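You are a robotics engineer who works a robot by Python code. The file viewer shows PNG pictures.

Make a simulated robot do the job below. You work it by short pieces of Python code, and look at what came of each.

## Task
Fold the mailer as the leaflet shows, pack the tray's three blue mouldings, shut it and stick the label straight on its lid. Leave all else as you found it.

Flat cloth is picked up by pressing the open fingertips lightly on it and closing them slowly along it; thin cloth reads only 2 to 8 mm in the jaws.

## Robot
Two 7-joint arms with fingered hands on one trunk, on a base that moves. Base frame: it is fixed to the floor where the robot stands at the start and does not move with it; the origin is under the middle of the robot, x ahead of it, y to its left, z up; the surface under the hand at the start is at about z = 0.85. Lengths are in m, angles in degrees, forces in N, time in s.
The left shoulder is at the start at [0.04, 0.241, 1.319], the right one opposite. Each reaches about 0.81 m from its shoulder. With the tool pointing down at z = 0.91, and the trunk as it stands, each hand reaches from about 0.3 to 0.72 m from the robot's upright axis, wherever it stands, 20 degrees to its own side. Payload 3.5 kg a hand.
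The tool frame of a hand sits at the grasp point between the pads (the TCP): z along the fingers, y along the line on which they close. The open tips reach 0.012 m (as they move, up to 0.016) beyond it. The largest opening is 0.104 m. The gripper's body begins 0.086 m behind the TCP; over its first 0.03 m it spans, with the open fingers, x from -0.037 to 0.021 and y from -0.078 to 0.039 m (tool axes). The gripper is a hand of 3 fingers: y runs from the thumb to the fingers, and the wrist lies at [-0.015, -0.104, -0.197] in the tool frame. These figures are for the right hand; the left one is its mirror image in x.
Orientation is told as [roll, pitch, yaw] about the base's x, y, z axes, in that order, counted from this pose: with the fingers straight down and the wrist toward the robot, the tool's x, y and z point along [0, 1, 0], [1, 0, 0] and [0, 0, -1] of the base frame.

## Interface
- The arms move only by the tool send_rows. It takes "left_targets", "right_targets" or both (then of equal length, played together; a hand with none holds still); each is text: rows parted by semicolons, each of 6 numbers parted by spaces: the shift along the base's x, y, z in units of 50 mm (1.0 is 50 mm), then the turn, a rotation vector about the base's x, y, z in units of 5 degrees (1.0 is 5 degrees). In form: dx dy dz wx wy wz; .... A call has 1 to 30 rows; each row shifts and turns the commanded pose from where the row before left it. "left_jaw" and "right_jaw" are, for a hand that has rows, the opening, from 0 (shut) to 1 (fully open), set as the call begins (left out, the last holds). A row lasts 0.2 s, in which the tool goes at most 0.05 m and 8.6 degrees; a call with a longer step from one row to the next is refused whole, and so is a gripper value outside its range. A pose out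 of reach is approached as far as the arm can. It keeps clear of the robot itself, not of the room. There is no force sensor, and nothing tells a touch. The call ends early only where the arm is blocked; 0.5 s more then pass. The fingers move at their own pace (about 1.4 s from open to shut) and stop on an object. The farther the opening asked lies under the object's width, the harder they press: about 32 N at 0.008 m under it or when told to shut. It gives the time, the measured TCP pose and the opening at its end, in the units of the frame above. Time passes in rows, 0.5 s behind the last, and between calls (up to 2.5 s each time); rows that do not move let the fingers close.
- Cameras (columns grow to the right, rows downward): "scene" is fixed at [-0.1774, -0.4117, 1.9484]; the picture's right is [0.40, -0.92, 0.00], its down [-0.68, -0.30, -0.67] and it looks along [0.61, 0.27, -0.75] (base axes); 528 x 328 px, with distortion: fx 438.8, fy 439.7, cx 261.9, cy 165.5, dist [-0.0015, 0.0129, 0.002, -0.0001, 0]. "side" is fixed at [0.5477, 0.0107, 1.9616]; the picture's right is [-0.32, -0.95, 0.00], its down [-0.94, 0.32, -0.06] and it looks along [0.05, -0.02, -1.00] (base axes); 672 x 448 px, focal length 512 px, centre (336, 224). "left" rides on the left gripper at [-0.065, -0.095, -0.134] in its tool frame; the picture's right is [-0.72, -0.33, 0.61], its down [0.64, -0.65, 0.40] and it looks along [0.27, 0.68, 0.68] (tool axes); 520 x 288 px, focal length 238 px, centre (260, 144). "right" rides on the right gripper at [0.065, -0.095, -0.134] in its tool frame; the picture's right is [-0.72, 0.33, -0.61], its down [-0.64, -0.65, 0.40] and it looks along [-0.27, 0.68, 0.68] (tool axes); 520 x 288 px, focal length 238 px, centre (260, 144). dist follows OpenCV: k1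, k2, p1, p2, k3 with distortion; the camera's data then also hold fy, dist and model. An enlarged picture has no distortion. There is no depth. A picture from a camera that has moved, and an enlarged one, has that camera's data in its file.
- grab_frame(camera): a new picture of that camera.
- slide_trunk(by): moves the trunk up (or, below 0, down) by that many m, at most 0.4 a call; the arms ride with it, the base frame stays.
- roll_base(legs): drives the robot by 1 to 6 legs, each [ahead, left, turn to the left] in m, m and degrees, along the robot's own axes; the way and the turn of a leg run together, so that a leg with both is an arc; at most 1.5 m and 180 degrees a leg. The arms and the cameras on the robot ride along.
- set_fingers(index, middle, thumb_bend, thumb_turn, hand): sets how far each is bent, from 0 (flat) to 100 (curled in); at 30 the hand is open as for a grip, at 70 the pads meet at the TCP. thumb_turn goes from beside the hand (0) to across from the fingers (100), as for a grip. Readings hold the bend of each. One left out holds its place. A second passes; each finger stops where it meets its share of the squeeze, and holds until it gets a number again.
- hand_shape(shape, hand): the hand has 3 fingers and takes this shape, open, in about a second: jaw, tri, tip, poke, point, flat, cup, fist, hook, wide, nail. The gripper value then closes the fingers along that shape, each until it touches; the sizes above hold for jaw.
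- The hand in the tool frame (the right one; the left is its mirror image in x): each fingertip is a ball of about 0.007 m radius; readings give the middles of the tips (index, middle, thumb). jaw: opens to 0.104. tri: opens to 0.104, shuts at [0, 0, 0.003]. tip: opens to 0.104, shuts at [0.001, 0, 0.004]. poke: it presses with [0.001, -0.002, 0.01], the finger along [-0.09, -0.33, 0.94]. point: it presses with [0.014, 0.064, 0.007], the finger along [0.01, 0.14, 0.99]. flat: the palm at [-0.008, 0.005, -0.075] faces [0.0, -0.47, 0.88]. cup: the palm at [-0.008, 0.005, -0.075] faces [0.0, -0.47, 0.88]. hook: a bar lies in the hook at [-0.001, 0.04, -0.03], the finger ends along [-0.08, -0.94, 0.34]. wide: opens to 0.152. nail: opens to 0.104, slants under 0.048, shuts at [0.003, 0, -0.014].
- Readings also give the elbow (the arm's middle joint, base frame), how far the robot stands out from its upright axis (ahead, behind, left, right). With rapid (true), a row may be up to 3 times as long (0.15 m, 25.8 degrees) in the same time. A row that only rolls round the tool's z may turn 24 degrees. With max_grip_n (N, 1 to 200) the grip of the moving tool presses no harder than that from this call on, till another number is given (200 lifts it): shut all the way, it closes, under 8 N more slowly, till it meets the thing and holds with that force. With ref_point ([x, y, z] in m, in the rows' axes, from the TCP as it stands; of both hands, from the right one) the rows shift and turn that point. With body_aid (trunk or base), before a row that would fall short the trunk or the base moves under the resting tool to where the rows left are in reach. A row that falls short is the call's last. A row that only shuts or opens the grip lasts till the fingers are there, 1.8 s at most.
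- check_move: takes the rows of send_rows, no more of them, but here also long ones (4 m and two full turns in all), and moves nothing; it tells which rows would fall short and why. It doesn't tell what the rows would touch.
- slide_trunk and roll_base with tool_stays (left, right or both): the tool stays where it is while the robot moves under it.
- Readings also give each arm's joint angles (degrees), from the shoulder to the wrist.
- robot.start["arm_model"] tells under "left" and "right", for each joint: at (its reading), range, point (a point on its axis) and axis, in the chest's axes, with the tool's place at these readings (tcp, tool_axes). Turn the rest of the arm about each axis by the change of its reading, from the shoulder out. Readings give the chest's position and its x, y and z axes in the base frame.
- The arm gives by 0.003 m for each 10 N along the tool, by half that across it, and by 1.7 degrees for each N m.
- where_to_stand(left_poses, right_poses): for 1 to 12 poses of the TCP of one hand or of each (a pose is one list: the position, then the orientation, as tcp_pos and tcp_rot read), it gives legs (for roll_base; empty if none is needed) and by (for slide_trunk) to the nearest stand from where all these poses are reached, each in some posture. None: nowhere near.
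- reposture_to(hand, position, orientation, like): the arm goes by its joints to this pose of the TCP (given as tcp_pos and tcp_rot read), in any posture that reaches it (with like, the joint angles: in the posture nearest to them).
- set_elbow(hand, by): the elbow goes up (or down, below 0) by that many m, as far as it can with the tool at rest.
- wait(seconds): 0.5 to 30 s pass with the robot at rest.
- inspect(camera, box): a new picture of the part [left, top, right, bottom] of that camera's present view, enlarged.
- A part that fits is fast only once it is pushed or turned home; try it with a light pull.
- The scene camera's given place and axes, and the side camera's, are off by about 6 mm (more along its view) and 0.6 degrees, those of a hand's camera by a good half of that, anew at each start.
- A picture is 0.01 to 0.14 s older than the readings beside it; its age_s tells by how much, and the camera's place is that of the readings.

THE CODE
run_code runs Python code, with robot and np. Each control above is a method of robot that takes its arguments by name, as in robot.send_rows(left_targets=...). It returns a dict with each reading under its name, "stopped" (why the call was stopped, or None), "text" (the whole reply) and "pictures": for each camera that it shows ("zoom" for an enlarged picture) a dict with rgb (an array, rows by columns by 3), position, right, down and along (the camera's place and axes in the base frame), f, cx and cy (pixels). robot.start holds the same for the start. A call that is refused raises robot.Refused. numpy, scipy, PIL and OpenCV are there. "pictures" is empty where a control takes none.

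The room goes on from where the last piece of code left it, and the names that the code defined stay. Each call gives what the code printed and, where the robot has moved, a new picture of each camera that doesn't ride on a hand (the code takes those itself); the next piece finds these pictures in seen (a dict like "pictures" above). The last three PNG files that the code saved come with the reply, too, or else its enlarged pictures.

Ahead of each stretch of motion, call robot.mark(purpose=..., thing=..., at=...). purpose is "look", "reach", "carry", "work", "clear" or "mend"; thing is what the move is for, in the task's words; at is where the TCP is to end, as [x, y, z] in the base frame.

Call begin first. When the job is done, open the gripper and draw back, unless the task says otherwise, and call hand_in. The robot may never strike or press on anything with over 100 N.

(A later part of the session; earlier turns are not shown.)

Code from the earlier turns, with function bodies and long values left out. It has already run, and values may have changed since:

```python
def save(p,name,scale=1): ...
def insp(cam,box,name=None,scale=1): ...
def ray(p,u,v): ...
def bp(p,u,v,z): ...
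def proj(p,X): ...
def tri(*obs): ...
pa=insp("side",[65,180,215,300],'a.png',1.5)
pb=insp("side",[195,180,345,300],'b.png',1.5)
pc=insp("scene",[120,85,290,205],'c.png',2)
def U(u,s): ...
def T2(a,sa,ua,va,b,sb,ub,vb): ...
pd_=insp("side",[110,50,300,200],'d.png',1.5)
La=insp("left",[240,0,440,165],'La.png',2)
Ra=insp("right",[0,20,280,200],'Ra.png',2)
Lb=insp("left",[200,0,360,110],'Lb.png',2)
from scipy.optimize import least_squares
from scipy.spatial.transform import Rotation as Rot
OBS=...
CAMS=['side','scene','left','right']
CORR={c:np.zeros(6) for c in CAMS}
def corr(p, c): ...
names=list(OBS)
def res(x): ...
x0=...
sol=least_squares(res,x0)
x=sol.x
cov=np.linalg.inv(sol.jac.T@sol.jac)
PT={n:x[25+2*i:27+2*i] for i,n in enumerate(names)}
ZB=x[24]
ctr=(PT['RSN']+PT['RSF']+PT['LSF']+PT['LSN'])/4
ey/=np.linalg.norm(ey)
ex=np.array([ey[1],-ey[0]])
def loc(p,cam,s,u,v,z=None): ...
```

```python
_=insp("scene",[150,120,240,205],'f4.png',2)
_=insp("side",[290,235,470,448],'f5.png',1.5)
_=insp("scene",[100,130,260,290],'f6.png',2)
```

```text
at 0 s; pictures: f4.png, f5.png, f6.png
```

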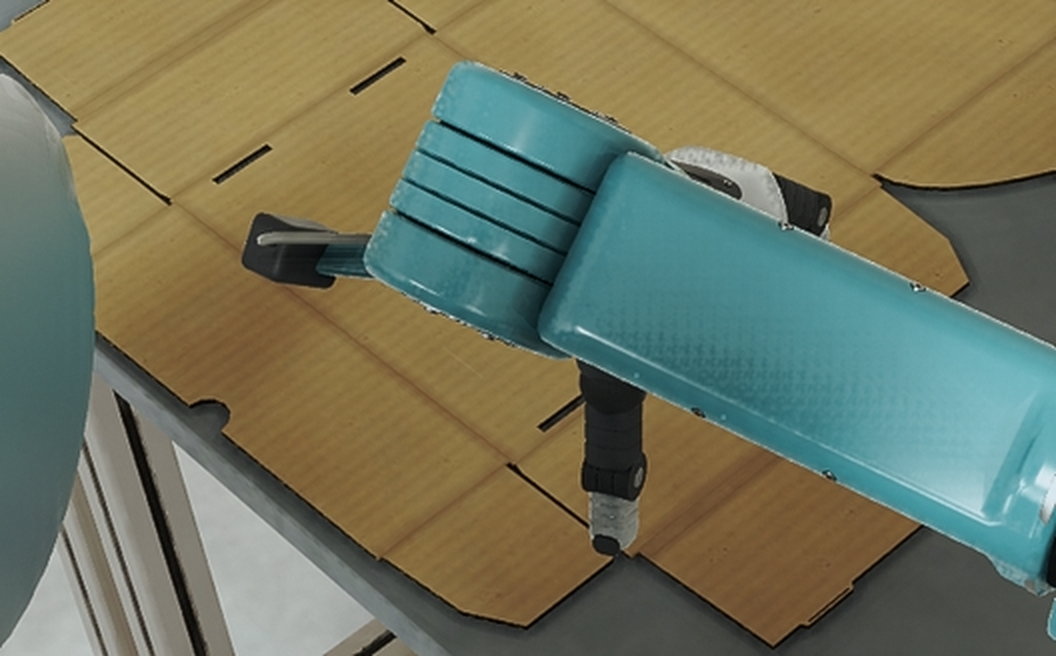

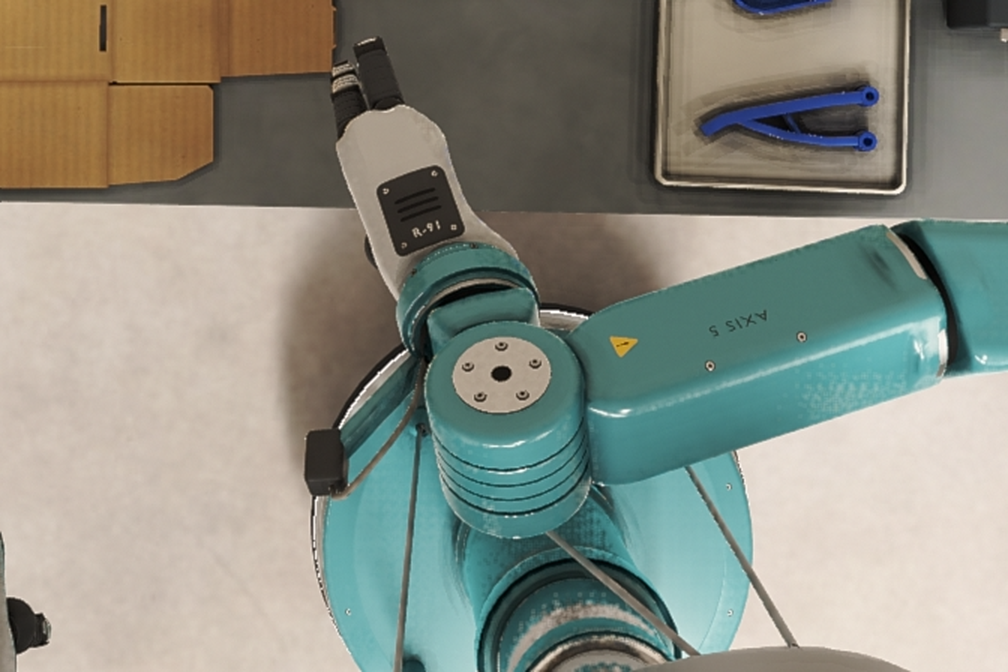

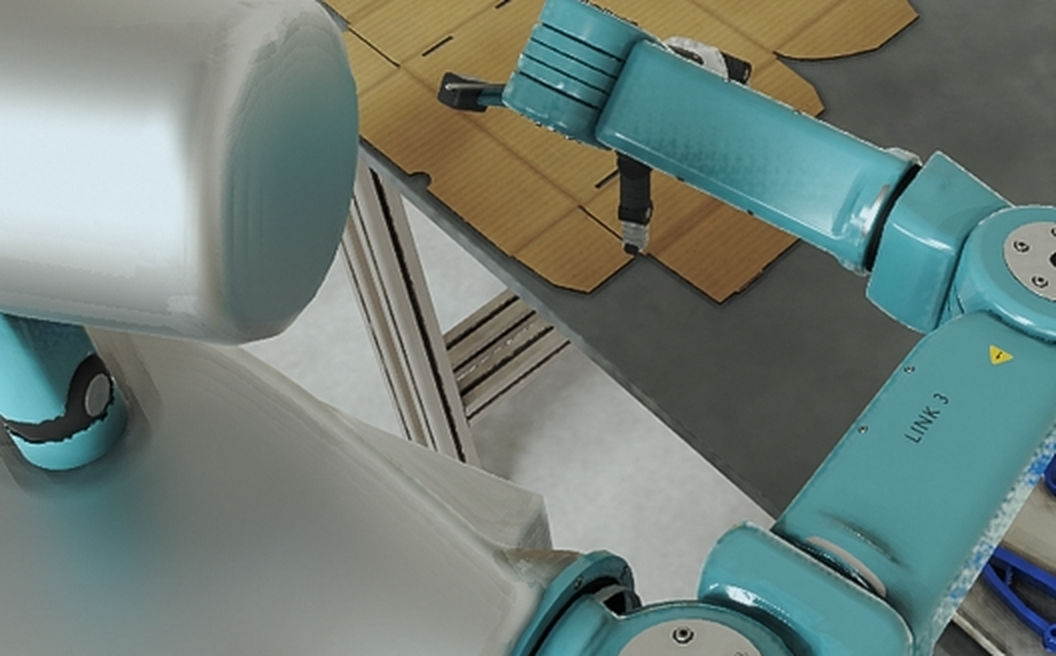

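```python
R00=np.array([[0,1,0],[1,0,0],[0,0,-1]],float).T
def rpy2R(r): return Rot.from_euler('xyz',r,degrees=True).as_matrix()@R00
def R2rpy(R): return Rot.from_matrix(R@R00.T).as_euler('xyz',degrees=True)
ST=dict(robot.start)
def meas(h): return np.array(ST[h+'_tcp_pos'],float),rpy2R(ST[h+'_tcp_rot'])
def tool_ray(p,h,u,v,cam=None):
    P,R=meas(h);o,w=ray(corr(p,CORR[cam or h]),u,v);return R.T@(o-P),R.T@w
f1=insp("right",[250,95,340,160]);f2=insp("right",[190,215,280,288]);f4=insp("scene",[150,120,240,205]);f3=insp("side",[170,355,250,448])
def onx(p,h,s,u,v,xx):
    o,w=tool_ray(p,h,U(u,s),U(v,s));return np.round((o+w*(xx-o[0])/w[0])*1000,1)
for xx in (.007,.010,.013):
    print('thumb IP disc',xx,onx(f2,'right',2,462,218,xx))
for xx in (-.002,0,.002,.004):print('thumb nail end',xx,onx(f2,'right',2,335,535,xx),'nail root',onx(f2,'right',2,360,490,xx))
for xx in (.014,.016,.018,.02):print('index DIP',onx(f1,'right',2,312,262,xx),'PIP',onx(f1,'right',2,447,179,xx))
P,R=meas('right')
X,e=tri((corr(f2,CORR['right']),U(462,2),U(218,2)),(corr(f4,CORR['scene']),U(637,2),U(476,2)));print(R.T@(X-P),e)
X,e=tri((corr(f2,CORR['right']),U(350,2),U(512,2)),(corr(f4,CORR['scene']),U(606,2),U(545,2)));print('nail',R.T@(X-P),e)
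for t in ST['right_fingertips']:
    X=P+R@np.array(t);print(proj(corr(f1,CORR['right']),X)*2,proj(corr(f2,CORR['right']),X)*2,proj(corr(f4,CORR['scene']),X)*2)
P,R=meas('left')
for t in ST['left_fingertips']:
    X=P+R@np.array(t);print(proj(corr(f3,CORR['side']),X)*1.5)
print(robot.inspect(camera="right",box=[190,215,280,288]).keys())
```

```text
thumb IP disc 0.007 [  7.  -50.9 -16.5]
thumb IP disc 0.01 [ 10.  -53.5 -22.8]
thumb IP disc 0.013 [ 13.  -56.  -29.2]
thumb nail end -0.002 [ -2.  -66.9   0.5] nail root [ -2.  -63.9  -0.3]
thumb nail end 0 [  0.  -67.9  -3.7] nail root [  0.  -65.   -4.4]
thumb nail end 0.002 [  2.  -68.8  -7.9] nail root [  2.  -66.   -8.6]
thumb nail end 0.004 [  4.  -69.8 -12. ] nail root [  4.  -67.1 -12.7]
index DIP [ 14.   46.3 -16.1] PIP [ 14.   43.6 -34.8]
index DIP [ 16.   40.4 -21. ] PIP [ 16.   37.7 -38.9]
index DIP [ 18.   34.4 -25.9] PIP [ 18.   31.9 -43.1]
index DIP [ 20.   28.4 -30.8] PIP [ 20.   26.  -47.2]
[-0.00246674 -0.04143015  0.00104124] [0.002486854344350483, 0.002486854344350491]
nail [-0.00501247 -0.06436941  0.00690786] [0.0007185510782091467, 0.0007185510782093604]
[279.25375408 326.53653914] [ 779.03769074 -656.05745054] [748.35904117 281.92001865]
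[390.3567749  439.51817483] [ 877.95753075 -555.4649982 ] [791.63018241 298.50762395]
[-190.53464521 1520.82762513] [360.76469551 407.27172163] [600.99312353 516.86239941]
[529.13754101 137.30623511]
[462.02107724 156.68189682]
[650.30530703 603.5788775 ]
dict_keys(['stopped', 'text', '3.95 times; it has an f, cx and cy of its own', 'pictures'])
at 0 s; pictures: 028_zoom.png, 029_zoom.png, 030_zoom.png
```

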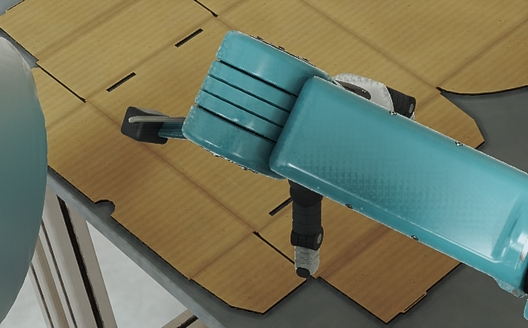

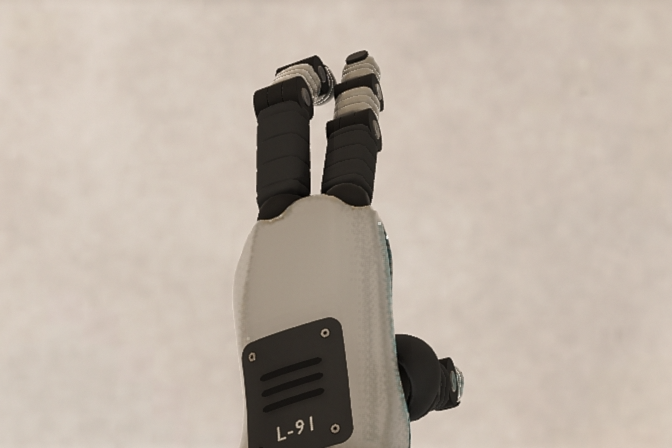

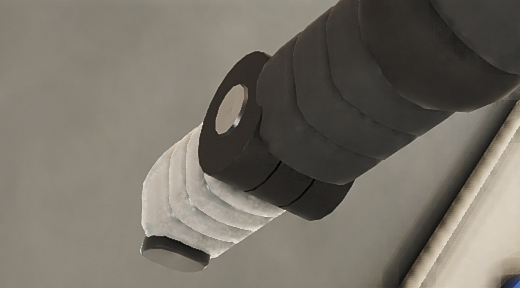

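```python
AM=robot.start['arm_model']
def fk(h,q):
    m=AM[h];R=np.eye(3);t=np.zeros(3);pts=[]
    for a,p,q0,qi in zip(m['axis'],m['point'],m['at'],q):
        a=np.array(a)/np.linalg.norm(a);p=np.array(p)
        pts.append(R@p+t)
        Ri=Rot.from_rotvec(a*np.radians(qi-q0)).as_matrix()
        t=R@(p-Ri@p)+t;R=R@Ri
    return R@np.array(m['tcp'])+t,R@np.array(m['tool_axes']).T,pts
def ik(h,P,R,chest,q0=None,w0=0.002):
    cp,cR=chest;P=cR.T@(P-cp);R=cR.T@R
    rg=np.array(AM[h]['range']);q0=np.array(q0 if q0 is not None else [20,35,-30,100,20,-60,20],float)
    q0=np.clip(q0,rg[:,0]+3,rg[:,1]-3)
    def f(q):
        p,r,_=fk(h,q);return np.r_[(p-P)*1000,np.degrees(Rot.from_matrix(r@R.T).as_rotvec())*2,(q-q0)*w0]
    s=least_squares(f,q0,bounds=(rg[:,0]+2,rg[:,1]-2));e=np.linalg.norm(s.fun[:6])
    return s.x,e,cp+cR@fk(h,s.x)[2][3]
def Rz(a): return Rot.from_euler('z',a,degrees=True).as_matrix()
def Ry(a): return Rot.from_euler('y',a,degrees=True).as_matrix()
def Rx(a): return Rot.from_euler('x',a,degrees=True).as_matrix()
# box frame: u ahead, v left, h over the table, in mm
BOX=dict(c=ctr.copy(),a=np.degrees(np.arctan2(ex[1],ex[0])),z=ZB-0.002)
W0=dict(BOX)
def B(u,v,h,F=None):
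    F=F or BOX;return np.r_[F['c'],F['z']]+Rz(F['a'])@np.array([u,v,h],float)/1000
def toB(X,F=None):
    F=F or BOX;return (np.asarray(X)-np.r_[F['c'],F['z']])@Rz(F['a'])*1000
def ORI(yaw,fwd=0,roll=0,F=None):
    # yaw in the box frame; fwd: fingers tilted toward the tool's y; roll about the hand's heading
    F=F or BOX;return Rz(F['a']+yaw)@Ry(-fwd)@Rx(roll)@R00
def pose(pt,R,tp=(0,0,0)): return (np.asarray(pt,float)-R@np.array(tp,float),R)
def chest_at(u,v,dz=0,yaw=0):
    p=B(u,v,0,W0);Rw=Rz(W0['a']+yaw);return (np.r_[p[:2],1.3203+dz]+Rw@[0.0194,0,0],Rw@np.array(robot.start['chest axes']).T)
TH=(0,-.059,.003)
for d in (330,380,420):
  for dz in (0,-0.1):
    ch=chest_at(-153-d,0,dz);print('d',d,'dz',dz)
    for nm,h,ps in [('hold','left',pose(B(0,50,10),ORI(-70))),('front0','right',pose(B(-165,-70,-10),ORI(20,50),TH)),('front1','right',pose(B(-70,-70,55),ORI(20,50),TH)),
       ('ear','right',pose(B(85,-190,5),ORI(90,30),TH)),('dust','right',pose(B(220,-175,5),ORI(90,30),TH)),('side','right',pose(B(-25,-275,5),ORI(90,30),TH)),('behind','right',pose(B(100,-80,50),ORI(90,30),TH)),('tuck','right',pose(B(345,-50,5),ORI(0,0),(0,.02,0)))]:
        q,e,el=ik(h,*ps,ch);print('  ',nm,np.round(q),round(e,1),np.round(toB(el)))
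```

```text
d 330 dz 0
   hold [ 35.  12. -40.  70.  54. -62. -45.] 0.0 [-266.  288.  233.]
   front0 [ 13.  34. -81. 100. -85. -58. 114.] 0.0 [-396. -387.  213.]
   front1 [-12.   2. -20. 106.  -3.  -3.   0.] 0.0 [-498. -244.  176.]
   ear [  57.    8.   -8.   11.   78.  -76. -117.] 24.8 [-185. -279.  321.]
   dust [  60.    3.   -9.   11.   76.  -48. -116.] 84.8 [-175. -250.  335.]
   side [  37.   19.    1.   39.   79.  -98. -110.] 0.0 [-261. -338.  253.]
   behind [  61.   -1.  -12.   11.   79.  -70. -109.] 18.7 [-173. -227.  339.]
   tuck [ 63.  -7. -80.  11.   5. -13.  79.] 125.7 [-184. -175.  333.]
d 330 dz -0.1
   hold [ 41.  17. -40.  86.  55. -74. -32.] 0.0 [-247.  310.  154.]
   front0 [-31.   3. -22. 124.  -7.  -3.  -3.] 0.0 [-592. -246.  110.]
   front1 [ -8.   8. -25. 125. -15. -25.  16.] 0.0 [-477. -269.   74.]
   ear [  66.   10.  -12.   11.   82.  -88. -108.] 4.5 [-166. -286.  263.]
   dust [  69.    4.    4.   11.   63.  -62. -108.] 63.4 [-158. -261.  275.]
   side [  32.   24.   -0.   67.   89. -101.  -87.] 0.0 [-284. -361.  146.]
   behind [ 70.  -1.  -9.  11.  76. -82. -99.] 1.2 [-155. -230.  284.]
   tuck [ 68.  -9. -47.  11.   5. -18.  47.] 88.9 [-168. -170.  269.]
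d 380 dz 0
   hold [ 43.   4. -33.  50.  54. -62. -57.] 0.0 [-280.  246.  259.]
   front0 [ 17.  32. -78.  95. -82. -52. 116.] 0.0 [-424. -377.  213.]
   front1 [ -3.   2. -20.  98.  -2.  -4.   3.] 0.0 [-498. -243.  171.]
   ear [  59.    6.   -5.   11.   74.  -67. -117.] 45.6 [-230. -272.  328.]
   dust [  61.    1.   -7.   11.   75.  -39. -117.] 112.1 [-223. -241.  338.]
   side [  54.   18.  -12.   11.   84.  -90. -122.] 10.0 [-251. -328.  315.]
   behind [  62.   -3.   -4.   11.   70.  -62. -109.] 40.8 [-220. -221.  345.]
   tuck [ 65.  -6. -82.  11.  -1. -12.  88.] 166.4 [-231. -178.  337.]
d 380 dz -0.1
   hold [ 47.  10. -36.  70.  55. -74. -41.] 0.0 [-270.  278.  173.]
   front0 [-21.   3. -21. 119.  -8.  -8.   2.] 0.0 [-593. -247.   88.]
   front1 [  2.   8. -25. 117. -12. -26.  17.] 0.0 [-476. -270.   73.]
   ear [  67.    8.   -4.   11.   72.  -80. -108.] 25.7 [-212. -281.  269.]
   dust [  69.    4.  -15.   11.   82.  -49. -108.] 88.7 [-207. -252.  276.]
   side [  46.   20.   -0.   44.   81. -102.  -96.] 0.0 [-278. -342.  187.]
   behind [  71.   -2.   -7.   11.   73.  -73. -100.] 23.5 [-203. -227.  289.]
   tuck [ 68. -10. -33.  11. -12. -14.  49.] 128.9 [-217. -175.  269.]
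d 420 dz 0
   hold [ 60.  -7. -16.  11.  50. -54. -79.] 0.6 [-268.  195.  335.]
   front0 [-10.   2. -21.  91.   4.  10.  -6.] 0.0 [-578. -243.  175.]
   front1 [  5.   2. -20.  90.  -1.  -4.   3.] 0.0 [-499. -242.  173.]
   ear [  60.    5.   -1.   11.   69.  -59. -117.] 63.4 [-267. -265.  332.]
   dust [  62.    0.  -15.   11.   83.  -32. -117.] 136.3 [-262. -235.  340.]
   side [  56.   16.   -5.   11.   76.  -83. -121.] 24.9 [-285. -322.  322.]
   behind [  63.   -4.   -2.   11.   69.  -54. -110.] 59.9 [-259. -216.  348.]
   tuck [ 63.  -7. -58.  11. -18. -11.  80.] 199.7 [-268. -181.  340.]
d 420 dz -0.1
   hold [ 53.   4. -31.  53.  54. -72. -51.] 0.0 [-286.  246.  200.]
   front0 [-13.   3. -21. 114.  -8. -10.   5.] 0.0 [-592. -248.   77.]
   front1 [  9.   8. -25. 109.  -9. -25.  17.] 0.0 [-478. -268.   78.]
   ear [  68.    7.   -3.   11.   71.  -72. -108.] 43.3 [-250. -275.  273.]
   dust [  69.    2.  -18.   11.   84.  -41. -109.] 110.9 [-247. -244.  277.]
   side [  65.   18.  -12.   11.   83.  -96. -112.] 4.9 [-266. -330.  263.]
   behind [  72.   -2.  -11.   11.   76.  -64. -100.] 42.0 [-243. -223.  291.]
   tuck [ 68.  -9. -31.  11. -19. -12.  54.] 162.5 [-256. -178.  270.]
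at 0 s; pictures: none, as the robot has not moved
```

```python
CMD={};JAW={'left':1.0,'right':1.0}
def upd(r):
    for k,v in r.items():
        if k not in('pictures','text'): ST[k]=v
    return r
def sync(*hs):
    for h in hs or ('left','right'): CMD[h]=meas(h)
def show(r=None,hs=('left','right')):
    if r is not None and r.get('stopped'): print('STOPPED',r['stopped'])
    for h in hs:
        P,R=meas(h);s=''
        if h in CMD: s=' err(meas-cmd) %s mm %.1f deg'%(np.round((P-CMD[h][0])@Rz(BOX['a'])*1000,1),np.degrees(Rot.from_matrix(R@CMD[h][1].T).magnitude()))
        print(h,'tcp',np.round(toB(P),1),'gap',ST[h+'_finger_gap'],s,'q',np.round(ST[h+'_joint angles']).astype(int))
        print('    tips',[list(np.round(toB(P+R@np.array(t)),1)) for t in ST[h+'_fingertips']],ST[h+'_bend'])
np.set_printoptions(suppress=True,linewidth=200,legacy='1.25')
def leg_to(xy,head):
    x,y,hd=ST['robot x, y, heading'];d=Rz(-hd)[:2,:2]@(np.array(xy[:2])-[x,y]);th=np.radians(head-hd)
    if abs(th)<1e-4: return [float(d[0]),float(d[1]),0.0]
    V=np.array([[np.sin(th),-(1-np.cos(th))],[1-np.cos(th),np.sin(th)]])/th
    a=np.linalg.solve(V,d);return [float(a[0]),float(a[1]),float(head-hd)]
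def mark(p,thing,at): robot.mark(purpose=p,thing=thing,at=[round(float(a),4) for a in at])
mark('reach','mailer',B(15,55,10))
leg=leg_to(B(-153-385,0,0),BOX['a']);print(leg)
r=upd(robot.roll_base(legs=[leg]));print(r['stopped'])
r=upd(robot.slide_trunk(by=-0.10));print(r['text'])
sync();show(r)
print(toB(np.r_[ST['robot x, y, heading'][:2],0]))
```

```text
[0.1140900168381827, 0.46114597016118447, -18.353898326851738]
None
t: 5.3
left_tcp_pos: [0.6198, 0.5914, 0.9161]
left_tcp_rot: [0.0, 3.2, -19.1]
left_finger_gap: 0.1035
left_shape: jaw
left_bend: [30.0, 30.0, 30.0, 97.0]
left_fingertips: [[-0.0061, 0.0581, 0.0031], [0.0114, 0.0587, 0.0043], [0.0001, -0.0588, 0.003]]
left_joint angles: [-1.5, 35.2, 3.3, 143.9, 27.9, -96.4, 26.3]
left_elbow: [0.3751, 0.8092, 0.9686]
right_tcp_pos: [0.6439, 0.2934, 0.973]
right_tcp_rot: [0.0, 0.2, -19.2]
right_finger_gap: 0.1034
right_shape: jaw
right_bend: [30.0, 30.0, 30.0, 97.0]
right_fingertips: [[0.006, 0.0592, 0.0035], [-0.0113, 0.0591, 0.0045], [-0.0003, -0.059, 0.0015]]
right_joint angles: [57.9, 3.8, -58.5, 105.0, 15.0, -108.8, 62.4]
right_elbow: [0.3988, 0.1108, 1.0426]
trunk travel left (down, up): [-0.314, 0.44]
robot x, y, heading: [0.1878, 0.4381, -19.1]
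stands out: [0.555, 0.24, 0.489, 0.308]
chest position: [0.2259, 0.4219, 1.2201]
chest axes: [[0.9379, -0.3268, -0.1164], [0.329, 0.9443, -0.0001], [0.11, -0.0382, 0.9932]]
left tcp [-173.9  286.4   71.1] gap 0.1035  err(meas-cmd) [0. 0. 0.] mm 0.0 deg q [ -2  35   3 144  28 -96  26]
    tips [[-116.2, 279.4, 64.8], [-115.4, 296.9, 63.5], [-232.8, 287.3, 71.4]] [30.0, 30.0, 30.0, 97.0]
right tcp [-57.7  10.9 128. ] gap 0.1034  err(meas-cmd) [0. 0. 0.] mm 0.0 deg q [  58    4  -58  105   15 -109   62]
    tips [[1.6, 15.9, 124.3], [1.2, -1.4, 123.3], [-116.7, 11.6, 126.7]] [30.0, 30.0, 30.0, 97.0]
[-536.13483693    5.45405661 -844.9968421 ]
at 5 s; pictures: scene, side
```

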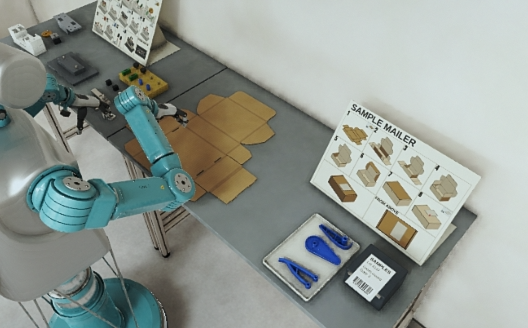

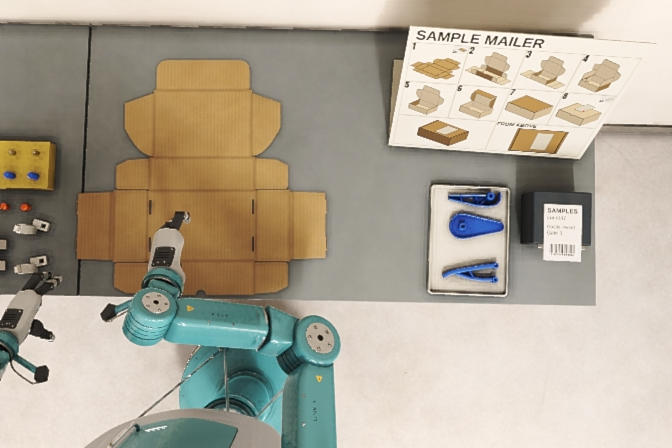

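```python
from scipy.spatial.transform import Slerp
def build(left=None,right=None,step=40,astep=7.5):
    hs=[h for h,w in(('left',left),('right',right)) if w is not None];W=dict(left=left,right=right)
    n=max(len(W[h]) for h in hs);cur={h:CMD[h] for h in hs};out={h:[] for h in hs}
    steps=step if isinstance(step,(list,tuple)) else [step]*n
    for i in range(n):
        tg={h:(W[h][i] if i<len(W[h]) and W[h][i] is not None else cur[h]) for h in hs}
        k=1
        for h in hs:
            k=max(k,int(np.ceil(np.linalg.norm(tg[h][0]-cur[h][0])*1000/steps[i]-1e-6)),int(np.ceil(np.degrees(Rot.from_matrix(tg[h][1]@cur[h][1].T).magnitude())/astep-1e-6)))
        for h in hs:
            w=Rot.from_matrix(tg[h][1]@cur[h][1].T).as_rotvec()
            for j in range(1,k+1):
                out[h].append((cur[h][0]+(tg[h][0]-cur[h][0])*j/k,Rot.from_rotvec(w*j/k).as_matrix()@cur[h][1]))
            cur[h]=tg[h]
    return out
def rows(h,ps,start=None):
    c=start or CMD[h];o=[]
    for p in ps:
        d=(p[0]-c[0])/0.05;w=np.degrees(Rot.from_matrix(p[1]@c[1].T).as_rotvec())/5
        o.append(' '.join('%.5f'%a for a in np.r_[d,w]));c=p
    return ';'.join(o)
def chk(left=None,right=None,step=40,astep=7.5):
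    out=build(left,right,step,astep);n=len(next(iter(out.values())))
    if n>30: out=build(left,right,1000,170)
    r=robot.check_move(**{h+'_targets':rows(h,out[h]) for h in out});print(n,'rows:',r['text']);return r
def go(left=None,right=None,step=40,astep=7.5,lj=None,rj=None,quiet=False,**kw):
    out=build(left,right,step,astep);n=len(next(iter(out.values())))
    m=int(np.ceil(n/30));sz=int(np.ceil(n/m))
    for a in range(0,n,sz):
        args={h+'_targets':rows(h,out[h][a:a+sz]) for h in out}
        if a==0:
            if lj is not None: args['left_jaw']=float(lj)
            if rj is not None: args['right_jaw']=float(rj)
        r=upd(robot.send_rows(**args,**kw))
        for h in out: CMD[h]=out[h][a:a+sz][-1]
        if r['stopped']:
            print('STOPPED',r['text']);break
    if not quiet: show(None,list(out))
    return r
def grab(cam): return corr(robot.grab_frame(camera=cam)['pictures'][cam],CORR[cam])
def zoom(cam,box,name=None,scale=None):
    p=robot.inspect(camera=cam,box=[int(b) for b in box])['pictures']['zoom']
    if name: save(p,name,scale or (1.5 if cam=='side' else 2))
    return corr(p,CORR[cam])
R1=zoom('right',[0,0,520,288],'R1.png')
sd=grab('side');print('chest front',toB(bp(sd,190,410,1.30)))
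chk(left=[pose(B(-90,200,75),ORI(-35)),pose(B(15,55,30),ORI(-75))],right=[pose(B(-150,-60,100),ORI(0,5)),pose(B(-215,-80,40),ORI(10,10))])
```

```text
chest front [-257.53019653 -105.08596508  455.0031579 ]
11 rows: right hand would fall short: row 11 (row 11: the arm would meet the robot's body; short by 0.015 m and 2.0 degrees; the last pose is in reach with the trunk moved by 0.05 m; with body_aid the robot looks for a place from which the rows are in reach)
left fingertips at the last pose, as now bent (base frame): [[0.717, 0.254, 0.871], [0.734, 0.252, 0.87], [0.73, 0.37, 0.872]]
right fingertips at the last pose, as now bent (base frame): [[0.524, 0.254, 0.892], [0.523, 0.237, 0.891], [0.409, 0.265, 0.872]]
at 5 s; pictures: scene, side, R1.png
```

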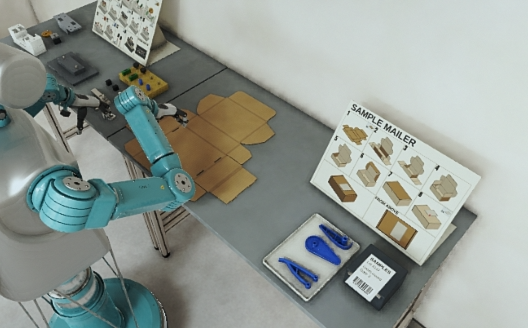

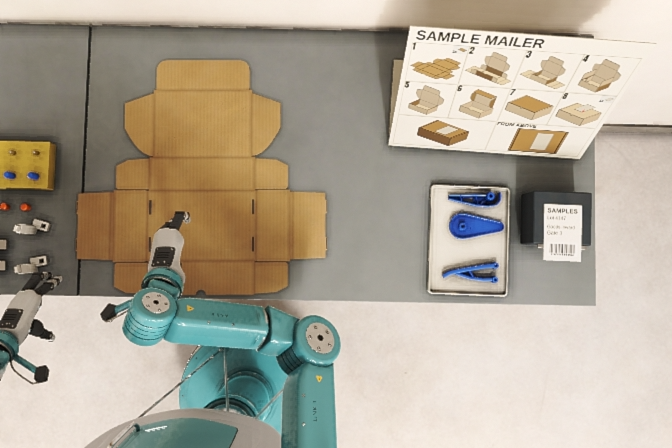

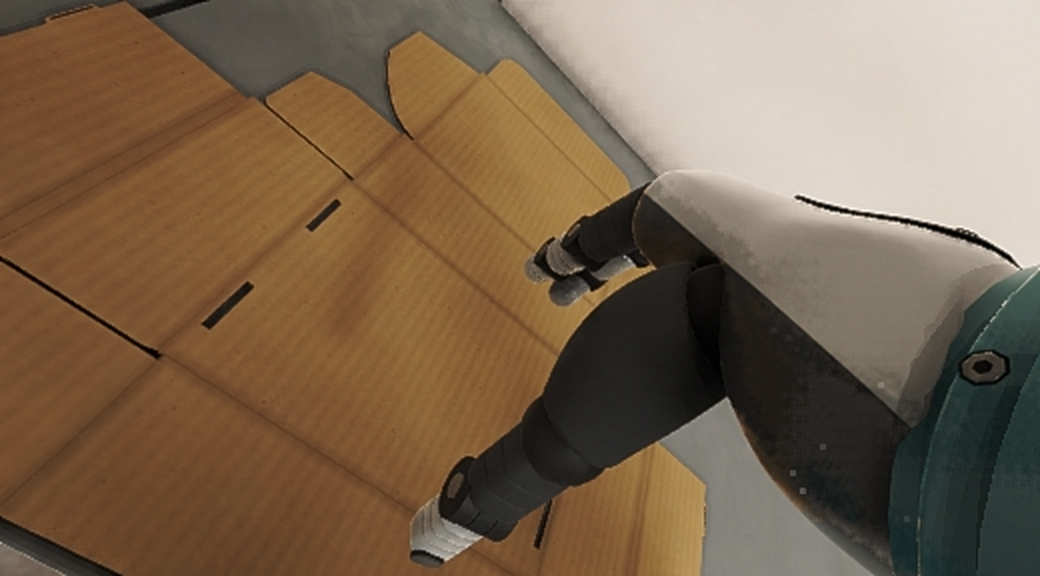

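```python
R1raw=insp('right',[0,0,520,288])
OBS['LSF'].append(('right',R1raw,2,324,215));OBS['LSN'].append(('right',R1raw,2,228,304.5));OBS['LIF'].append(('right',R1raw,2,128,3));OBS['LDL'].append(('right',R1raw,2,419,31));OBS['RSN'].append(('right',R1raw,2,543,524))
OBS['RSN'].pop()
sol=least_squares(res,x);x=sol.x;cov=np.linalg.inv(sol.jac.T@sol.jac)
print('z',x[24],np.sqrt(cov[24,24]),'cost',sol.cost,len(sol.fun))
for i,c in enumerate(CAMS): CORR[c]=x[6*i:6*i+6];print(c,np.round(x[6*i:6*i+3]*1000,1),np.round(np.degrees(x[6*i+3:6*i+6]),2))
PT={n:x[25+2*i:27+2*i] for i,n in enumerate(names)};ZB=x[24]
ctr=(PT['RSN']+PT['RSF']+PT['LSF']+PT['LSN'])/4
ey=(PT['LIF']+PT['LIN']-PT['RIF']-PT['RIN']);ey/=np.linalg.norm(ey);ex=np.array([ey[1],-ey[0]])
print(ctr,np.degrees(np.arctan2(ex[1],ex[0])),np.linalg.norm(PT['LSF']-PT['RSF']))
BOX=dict(c=ctr.copy(),a=np.degrees(np.arctan2(ex[1],ex[0])),z=ZB-0.002);W0=dict(BOX)
for yaw,fwd in((30,10),(45,10),(45,25),(60,25)):
    r=robot.check_move(right_targets=rows('right',[pose(B(-150,-90,100),ORI(yaw/2,5)),pose(B(-205,-100,20),ORI(yaw,fwd)),pose(B(-205,-100,-12),ORI(yaw,fwd)),pose(B(-175,-75,-12),ORI(yaw,fwd))]));print(yaw,fwd,r['text'][:250])
```

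```text
z 0.8494702332858342 0.002299486617376497 cost 13.107909949806784 118
side [-0.9 -0.3  4.6] [-0.09  0.33 -0.27]
scene [-1.2  2.   1.9] [ 0.46 -0.21 -0.24]
left [-1.4 -1.1 -0.1] [ 0.33 -0.18  0.11]
right [ 0.3  2.5 -2.3] [-0.18 -0.02  0.02]
[0.69211375 0.26290412] -18.3508261905473 0.22200037083920626
30 10 every row is in reach
right fingertips at the last pose, as now bent (base frame): [[0.558, 0.265, 0.842], [0.562, 0.248, 0.841], [0.446, 0.236, 0.822]]
45 10 every row is in reach
right fingertips at the last pose, as now bent (base frame): [[0.551, 0.278, 0.842], [0.56, 0.264, 0.841], [0.451, 0.221, 0.822]]
45 25 every row is in reach
right fingertips at the last pose, as now bent (base frame): [[0.548, 0.277, 0.857], [0.556, 0.262, 0.856], [0.455, 0.224, 0.808]]
60 25 every row is in reach
right fingertips at the last pose, as now bent (base frame): [[0.538, 0.287, 0.857], [0.551, 0.276, 0.856], [0.463, 0.212, 0.808]]
at 5 s; pictures: scene, side, 038_zoom.png
```

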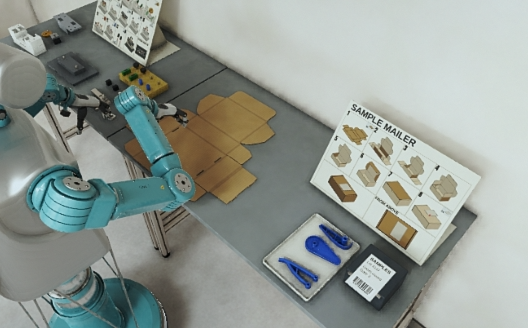

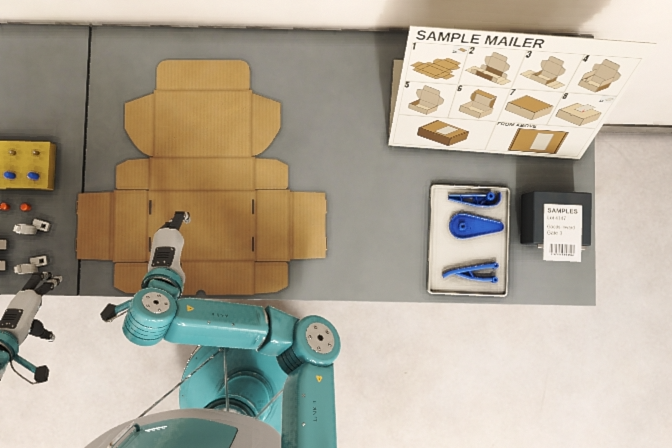

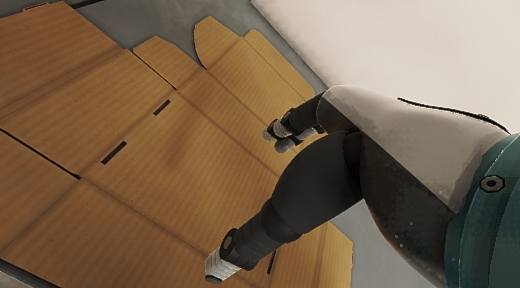

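```python
mark('reach','mailer',B(15,55,18))
r=upd(robot.hand_shape(shape='nail',hand='right'))
Lw=[pose(B(-100,215,75),ORI(-30)),pose(B(-20,100,55),ORI(-62)),pose(B(15,55,20),ORI(-75))]
Rw=[pose(B(-130,-60,105),ORI(20,5)),pose(B(-195,-100,60),ORI(35,12)),pose(B(-215,-110,30),ORI(40,15))]
chk(Lw,Rw)
r=go(Lw,Rw,lj=0.7,rj=0.3)
L2=zoom('left',[0,0,520,288],'L2.png');R2=zoom('right',[0,0,520,288],'R2.png')
print(ST['right_fingertips'],ST['left_fingertips'])
```

```text
11 rows: right hand would fall short: row 8, 9 (row 8: joint 4 at its end (1 is at the shoulder); short by 0.007 m and 1.0 degrees; another posture of the arm reaches the last pose; with body_aid the robot looks for a place from which the rows are in reach)
left fingertips at the last pose, as now bent (base frame): [[0.714, 0.251, 0.863], [0.731, 0.249, 0.862], [0.727, 0.368, 0.865]]
right fingertips at the last pose, as now bent (base frame): [[0.506, 0.249, 0.889], [0.443, 0.213, 0.916], [0.401, 0.206, 0.86]]
left tcp [-34.6 123.9  56.7] gap 0.0746  err(meas-cmd) [-49.6  68.9  36.7] mm 19.0 deg q [ 38  24 -27 103  50 -83 -18]
    tips [[-15.3, 84.5, 53.5], [-1.5, 93.2, 52.6], [-59.2, 160.3, 54.6]] [42.0, 42.0, 41.0, 99.0]
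right tcp [-176.2  -89.8   71.2] gap 0.0311  err(meas-cmd) [38.8 20.2 41.2] mm 9.4 deg q [ 41  48 -67 144  15 -74  52]
    tips [[-160.2, -77.7, 89.3], [-180.8, -104.6, 116.9], [-198.6, -101.6, 81.7]] [70.0, 93.0, 50.0, 100.0]
[[0.002, 0.023, -0.014], [-0.01, -0.003, -0.0471], [0.0018, -0.0229, -0.015]] [[-0.006, 0.0435, 0.0031], [0.0103, 0.044, 0.004], [-0.0001, -0.0439, 0.0023]]
at 8 s; pictures: scene, side, L2.png, R2.png
```

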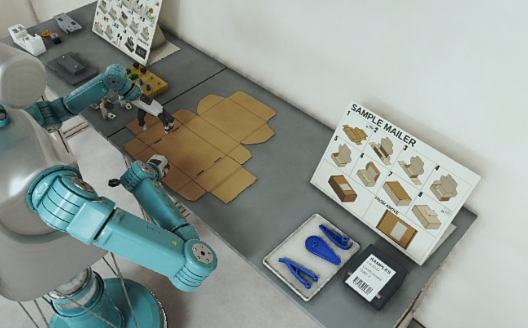

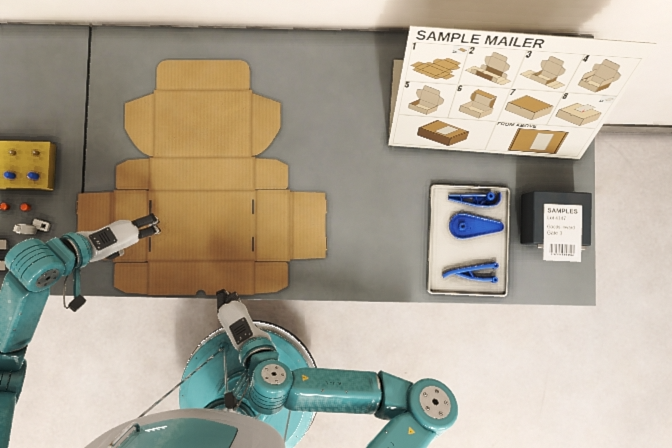

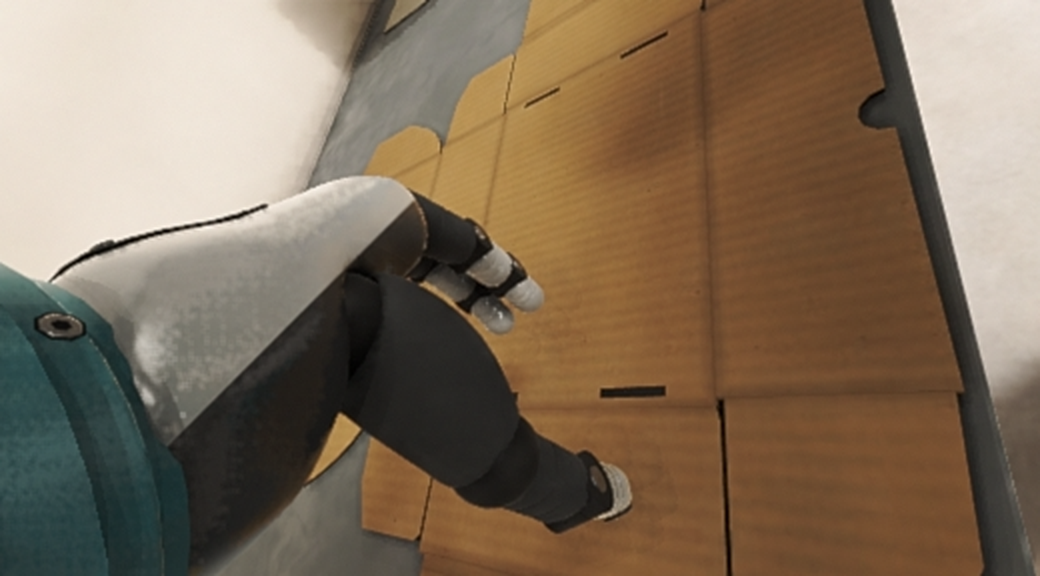

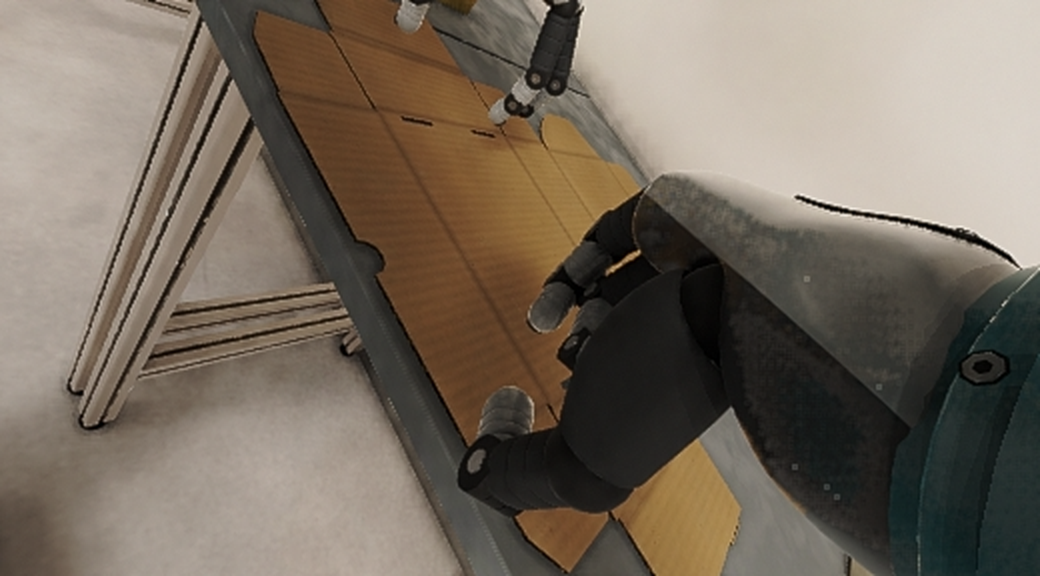

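```python
print(r['text'])
sync()
t2=zoom('right',[215,130,315,270],'t2.png')
t3=zoom('right',[190,0,310,75],'t3.png')
P,R=meas('right')
for xx in (.010,.012,.014):
    o,w=ray(R2,U(475,2),U(461,2));o=R.T@(o-P);w=R.T@w;print(xx,np.round((o+w*(xx-o[0])/w[0])*1000,1))
t4=zoom('scene',[130,140,200,200],'t4.png')
```

```text
t: 8.3
left_tcp_pos: [0.6983, 0.3914, 0.9042]
left_tcp_rot: [-0.1, 0.2, -74.4]
left_finger_gap: 0.0746
left_shape: jaw
left_bend: [42.0, 42.0, 41.0, 99.0]
left_fingertips: [[-0.006, 0.0435, 0.0031], [0.0103, 0.044, 0.004], [-0.0001, -0.0439, 0.0023]]
left_joint angles: [38.0, 24.0, -27.3, 103.0, 50.5, -83.2, -18.2]
left_elbow: [0.5194, 0.6923, 0.9913]
right_tcp_pos: [0.4966, 0.2331, 0.9187]
right_tcp_rot: [0.1, -10.7, 13.3]
right_finger_gap: 0.0311
right_shape: nail
right_bend: [70.0, 93.0, 50.0, 100.0]
right_fingertips: [[0.002, 0.023, -0.014], [-0.01, -0.003, -0.0471], [0.0018, -0.0229, -0.015]]
right_joint angles: [41.0, 47.6, -66.9, 143.9, 14.7, -73.6, 51.8]
right_elbow: [0.2244, -0.0506, 1.0402]
right hand out of reach, approached as far as the arm can: row 8 (row 8: joint 4 at its end (1 is at the shoulder); short by 0.004 m and 1.0 degrees)
left joints allow a turn about the tool's z of: [160.0, -110.0]
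right joints allow a turn about the tool's z of: [0.0, -310.0]
trunk travel left (down, up): [-0.314, 0.44]
robot x, y, heading: [0.1878, 0.4381, -19.1]
stands out: [0.555, 0.24, 0.423, 0.516]
chest position: [0.2258, 0.4221, 1.2197]
chest axes: [[0.9379, -0.3267, -0.1165], [0.3289, 0.9444, -0.0002], [0.1101, -0.0382, 0.9932]]
0.01 [ 10.  -47.3 -24.1]
0.012 [ 12.  -49.2 -28.1]
0.014 [ 14.  -51.1 -32.2]
at 8 s; pictures: t2.png, t3.png, t4.png
```

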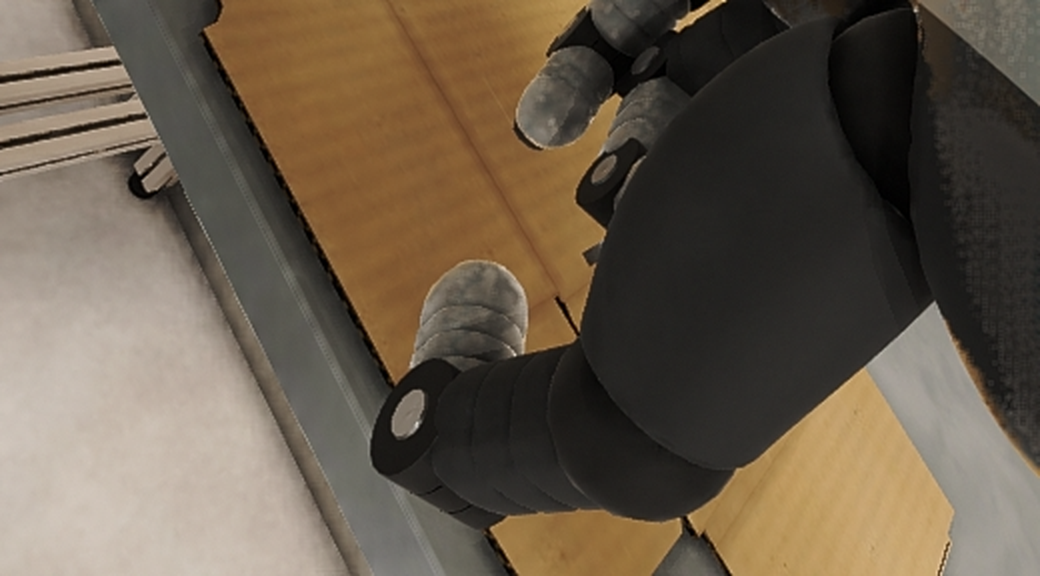

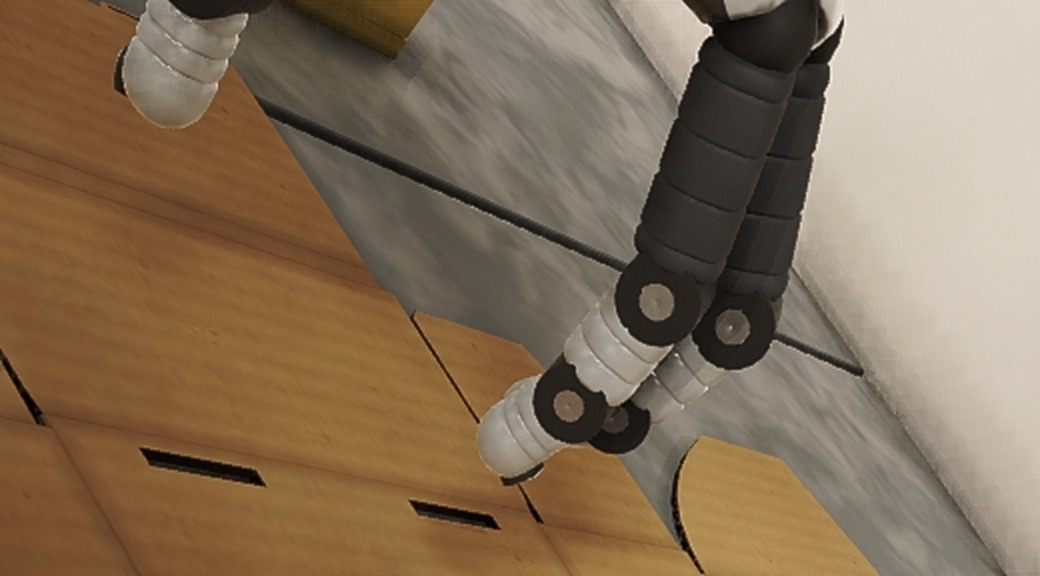

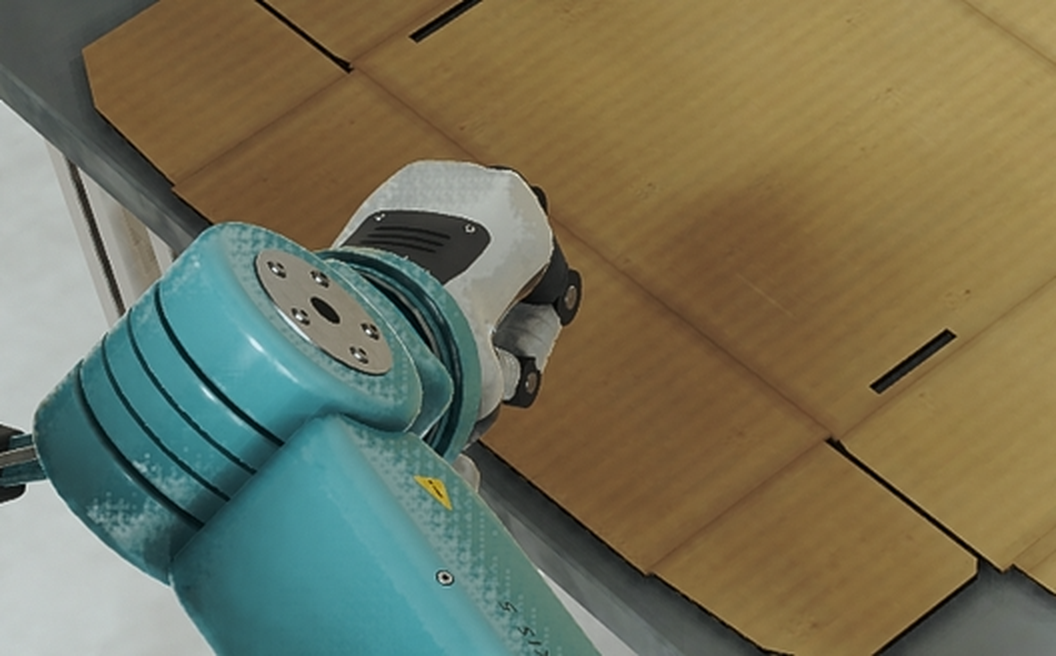

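```python
class Short(Exception): pass
def go(left=None,right=None,step=40,astep=7.5,lj=None,rj=None,quiet=False,check=True,**kw):
    out=build(left,right,step,astep);n=len(next(iter(out.values())))
    m=int(np.ceil(n/30));sz=int(np.ceil(n/m))
    if check:
        o2=out if n<=30 else build(left,right,1000,170)
        if len(next(iter(o2.values())))<=30:
            t=robot.check_move(**{h+'_targets':rows(h,o2[h]) for h in o2})['text']
            if 'fall short' in t: raise Short(t)
    for a in range(0,n,sz):
        args={h+'_targets':rows(h,out[h][a:a+sz]) for h in out}
        if a==0:
            if lj is not None: args['left_jaw']=float(lj)
            if rj is not None: args['right_jaw']=float(rj)
        r=upd(robot.send_rows(**args,**kw))
        for h in out: CMD[h]=out[h][a:a+sz][-1]
        if r['stopped'] or 'out of reach' in r['text']:
            show(None,list(out));raise Short(str(r['stopped'])+r['text'])
    if not quiet: show(None,list(out))
    return r
def ok(left=None,right=None,step=40,astep=7.5):
    out=build(left,right,step,astep)
    if len(next(iter(out.values())))>30: out=build(left,right,1000,170)
    t=robot.check_move(**{h+'_targets':rows(h,out[h]) for h in out})['text']
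    return [l[:230] for l in t.split('\n') if 'fingertips' not in l]
TN=(0.0018,-0.0229,-0.015)
for yaw,fwd in((35,35),(45,35),(55,35),(45,30)):
    Rw=[pose(B(-178,-85,30),ORI(yaw,fwd-8),TN),pose(B(-171,-80,-9),ORI(yaw,fwd),TN)]
    print(yaw,fwd,ok([pose(B(5,68,35),ORI(-72)),pose(B(15,55,16),ORI(-75))],Rw))
    print('    ',ok(None,Rw+[pose(B(-156,-80,40),ORI(yaw,fwd),TN),pose(B(-115,-80,60),ORI(yaw,fwd),TN),pose(B(-72,-80,52),ORI(yaw,fwd),TN)]))
sd=zoom('side',[100,255,300,320],'edge.png')
```

```text
35 35 ['every row is in reach']
     ['every row is in reach']
45 35 ['every row is in reach']
     ['every row is in reach']
55 35 ['every row is in reach']
     ['every row is in reach']
45 30 ['every row is in reach']
     ['every row is in reach']
at 8 s; pictures: scene, side, edge.png
```

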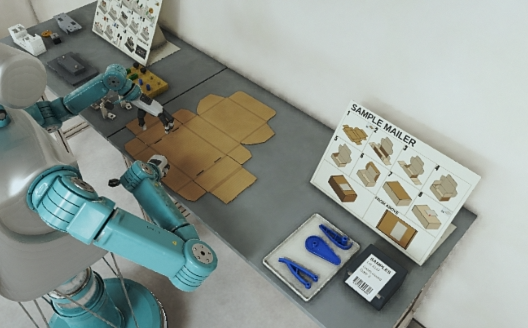

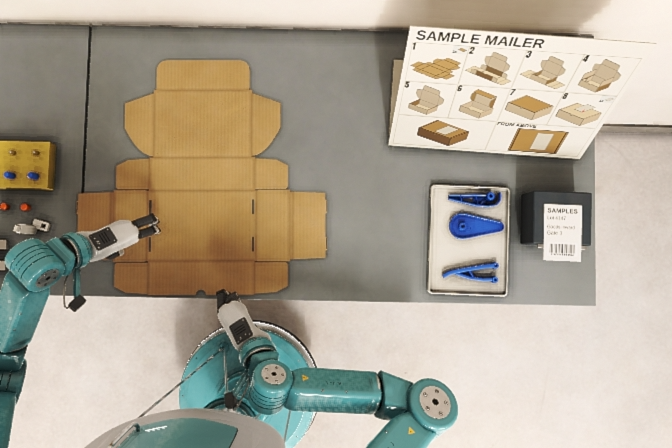

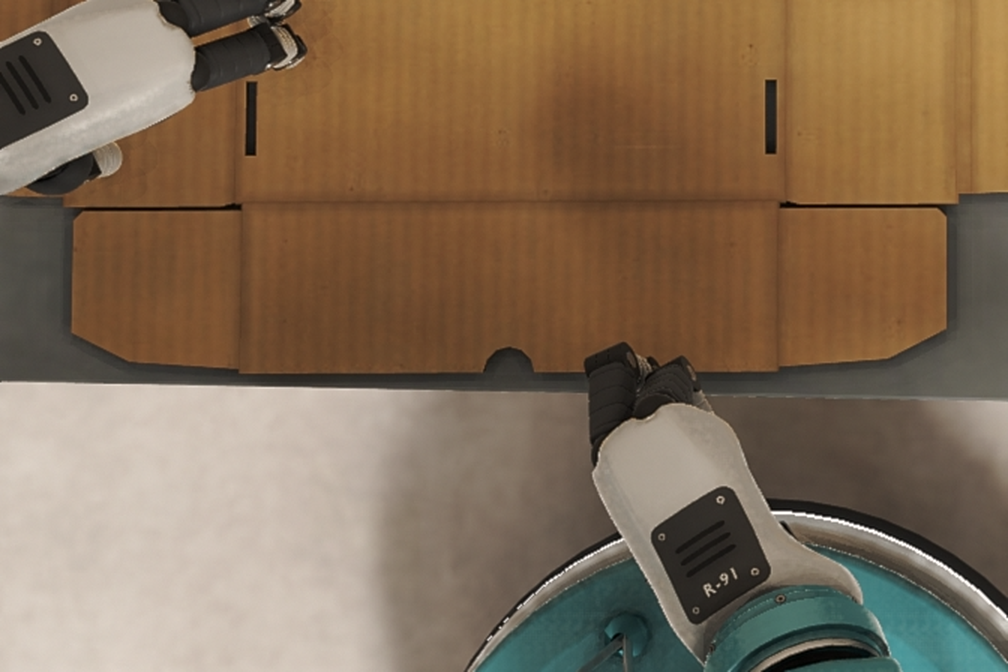

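```python
for u,v in((20,381),(400,389),(750,396),(990,400),(240,373),(778,371)): print(np.round(toB(bp(sd,U(u,1.5),U(v,1.5),BOX['z'])),1))
mark('reach','mailer',B(15,55,14))
RF=ORI(38,35)
r=go([pose(B(5,68,35),ORI(-72)),pose(B(15,55,16),ORI(-75))],[pose(B(-180,-80,30),ORI(38,27),TN),pose(B(-175,-75,-7),RF,TN)],step=[30,20])
for h in (13,11,9):
    r=go([pose(B(15,55,h),ORI(-75))])
R3=zoom('right',[0,0,520,288],'R3.png')
```

```text
[-151.4  208.     0. ]
[-155.6   46.4    0. ]
[-159.2 -102.6    0. ]
[-161.4 -204.9    0. ]
[-148.5  114.6    0. ]
[-148.7 -114.5    0. ]
left tcp [15.  52.7 18.5] gap 0.0746  err(meas-cmd) [-0.  -2.3  2.5] mm 0.3 deg q [ 50  11 -35  72  58 -77 -44]
    tips [[20.6, 9.1, 15.3], [36.5, 13.0, 14.5], [3.3, 95.0, 16.3]] [42.0, 42.0, 41.0, 99.0]
right tcp [-154.2  -61.3   -8.9] gap 0.0318  err(meas-cmd) [-1.8 -1.7 -2.7] mm 0.4 deg q [ 15  46 -62 123 -33 -29  66]
    tips [[-146.7, -52.9, 15.7], [-171.1, -87.1, 28.2], [-177.5, -76.6, -10.2]] [70.0, 93.0, 50.0, 100.0]
left tcp [15.6 53.3 17.4] gap 0.0745  err(meas-cmd) [ 0.6 -1.7  4.4] mm 0.5 deg q [ 50  11 -35  72  58 -77 -44]
    tips [[21.3, 9.8, 14.5], [38.2, 14.8, 13.5], [3.9, 95.6, 15.0]] [42.0, 42.0, 41.0, 99.0]
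left tcp [14.5 52.3 16.1] gap 0.0693  err(meas-cmd) [-0.5 -2.7  5.1] mm 0.7 deg q [ 50  11 -35  72  58 -76 -45]
    tips [[20.1, 8.7, 12.7], [35.7, 13.6, 13.7], [1.6, 95.3, 13.7]] [42.0, 43.0, 44.0, 99.0]
left tcp [14.8 52.5 16.5] gap 0.0726  err(meas-cmd) [-0.2 -2.5  7.5] mm 0.6 deg q [ 50  11 -35  72  58 -76 -45]
    tips [[20.4, 8.9, 13.0], [36.7, 14.5, 13.4], [3.3, 95.5, 13.0]] [42.0, 43.0, 41.0, 99.0]
at 12 s; pictures: scene, side, R3.png
```

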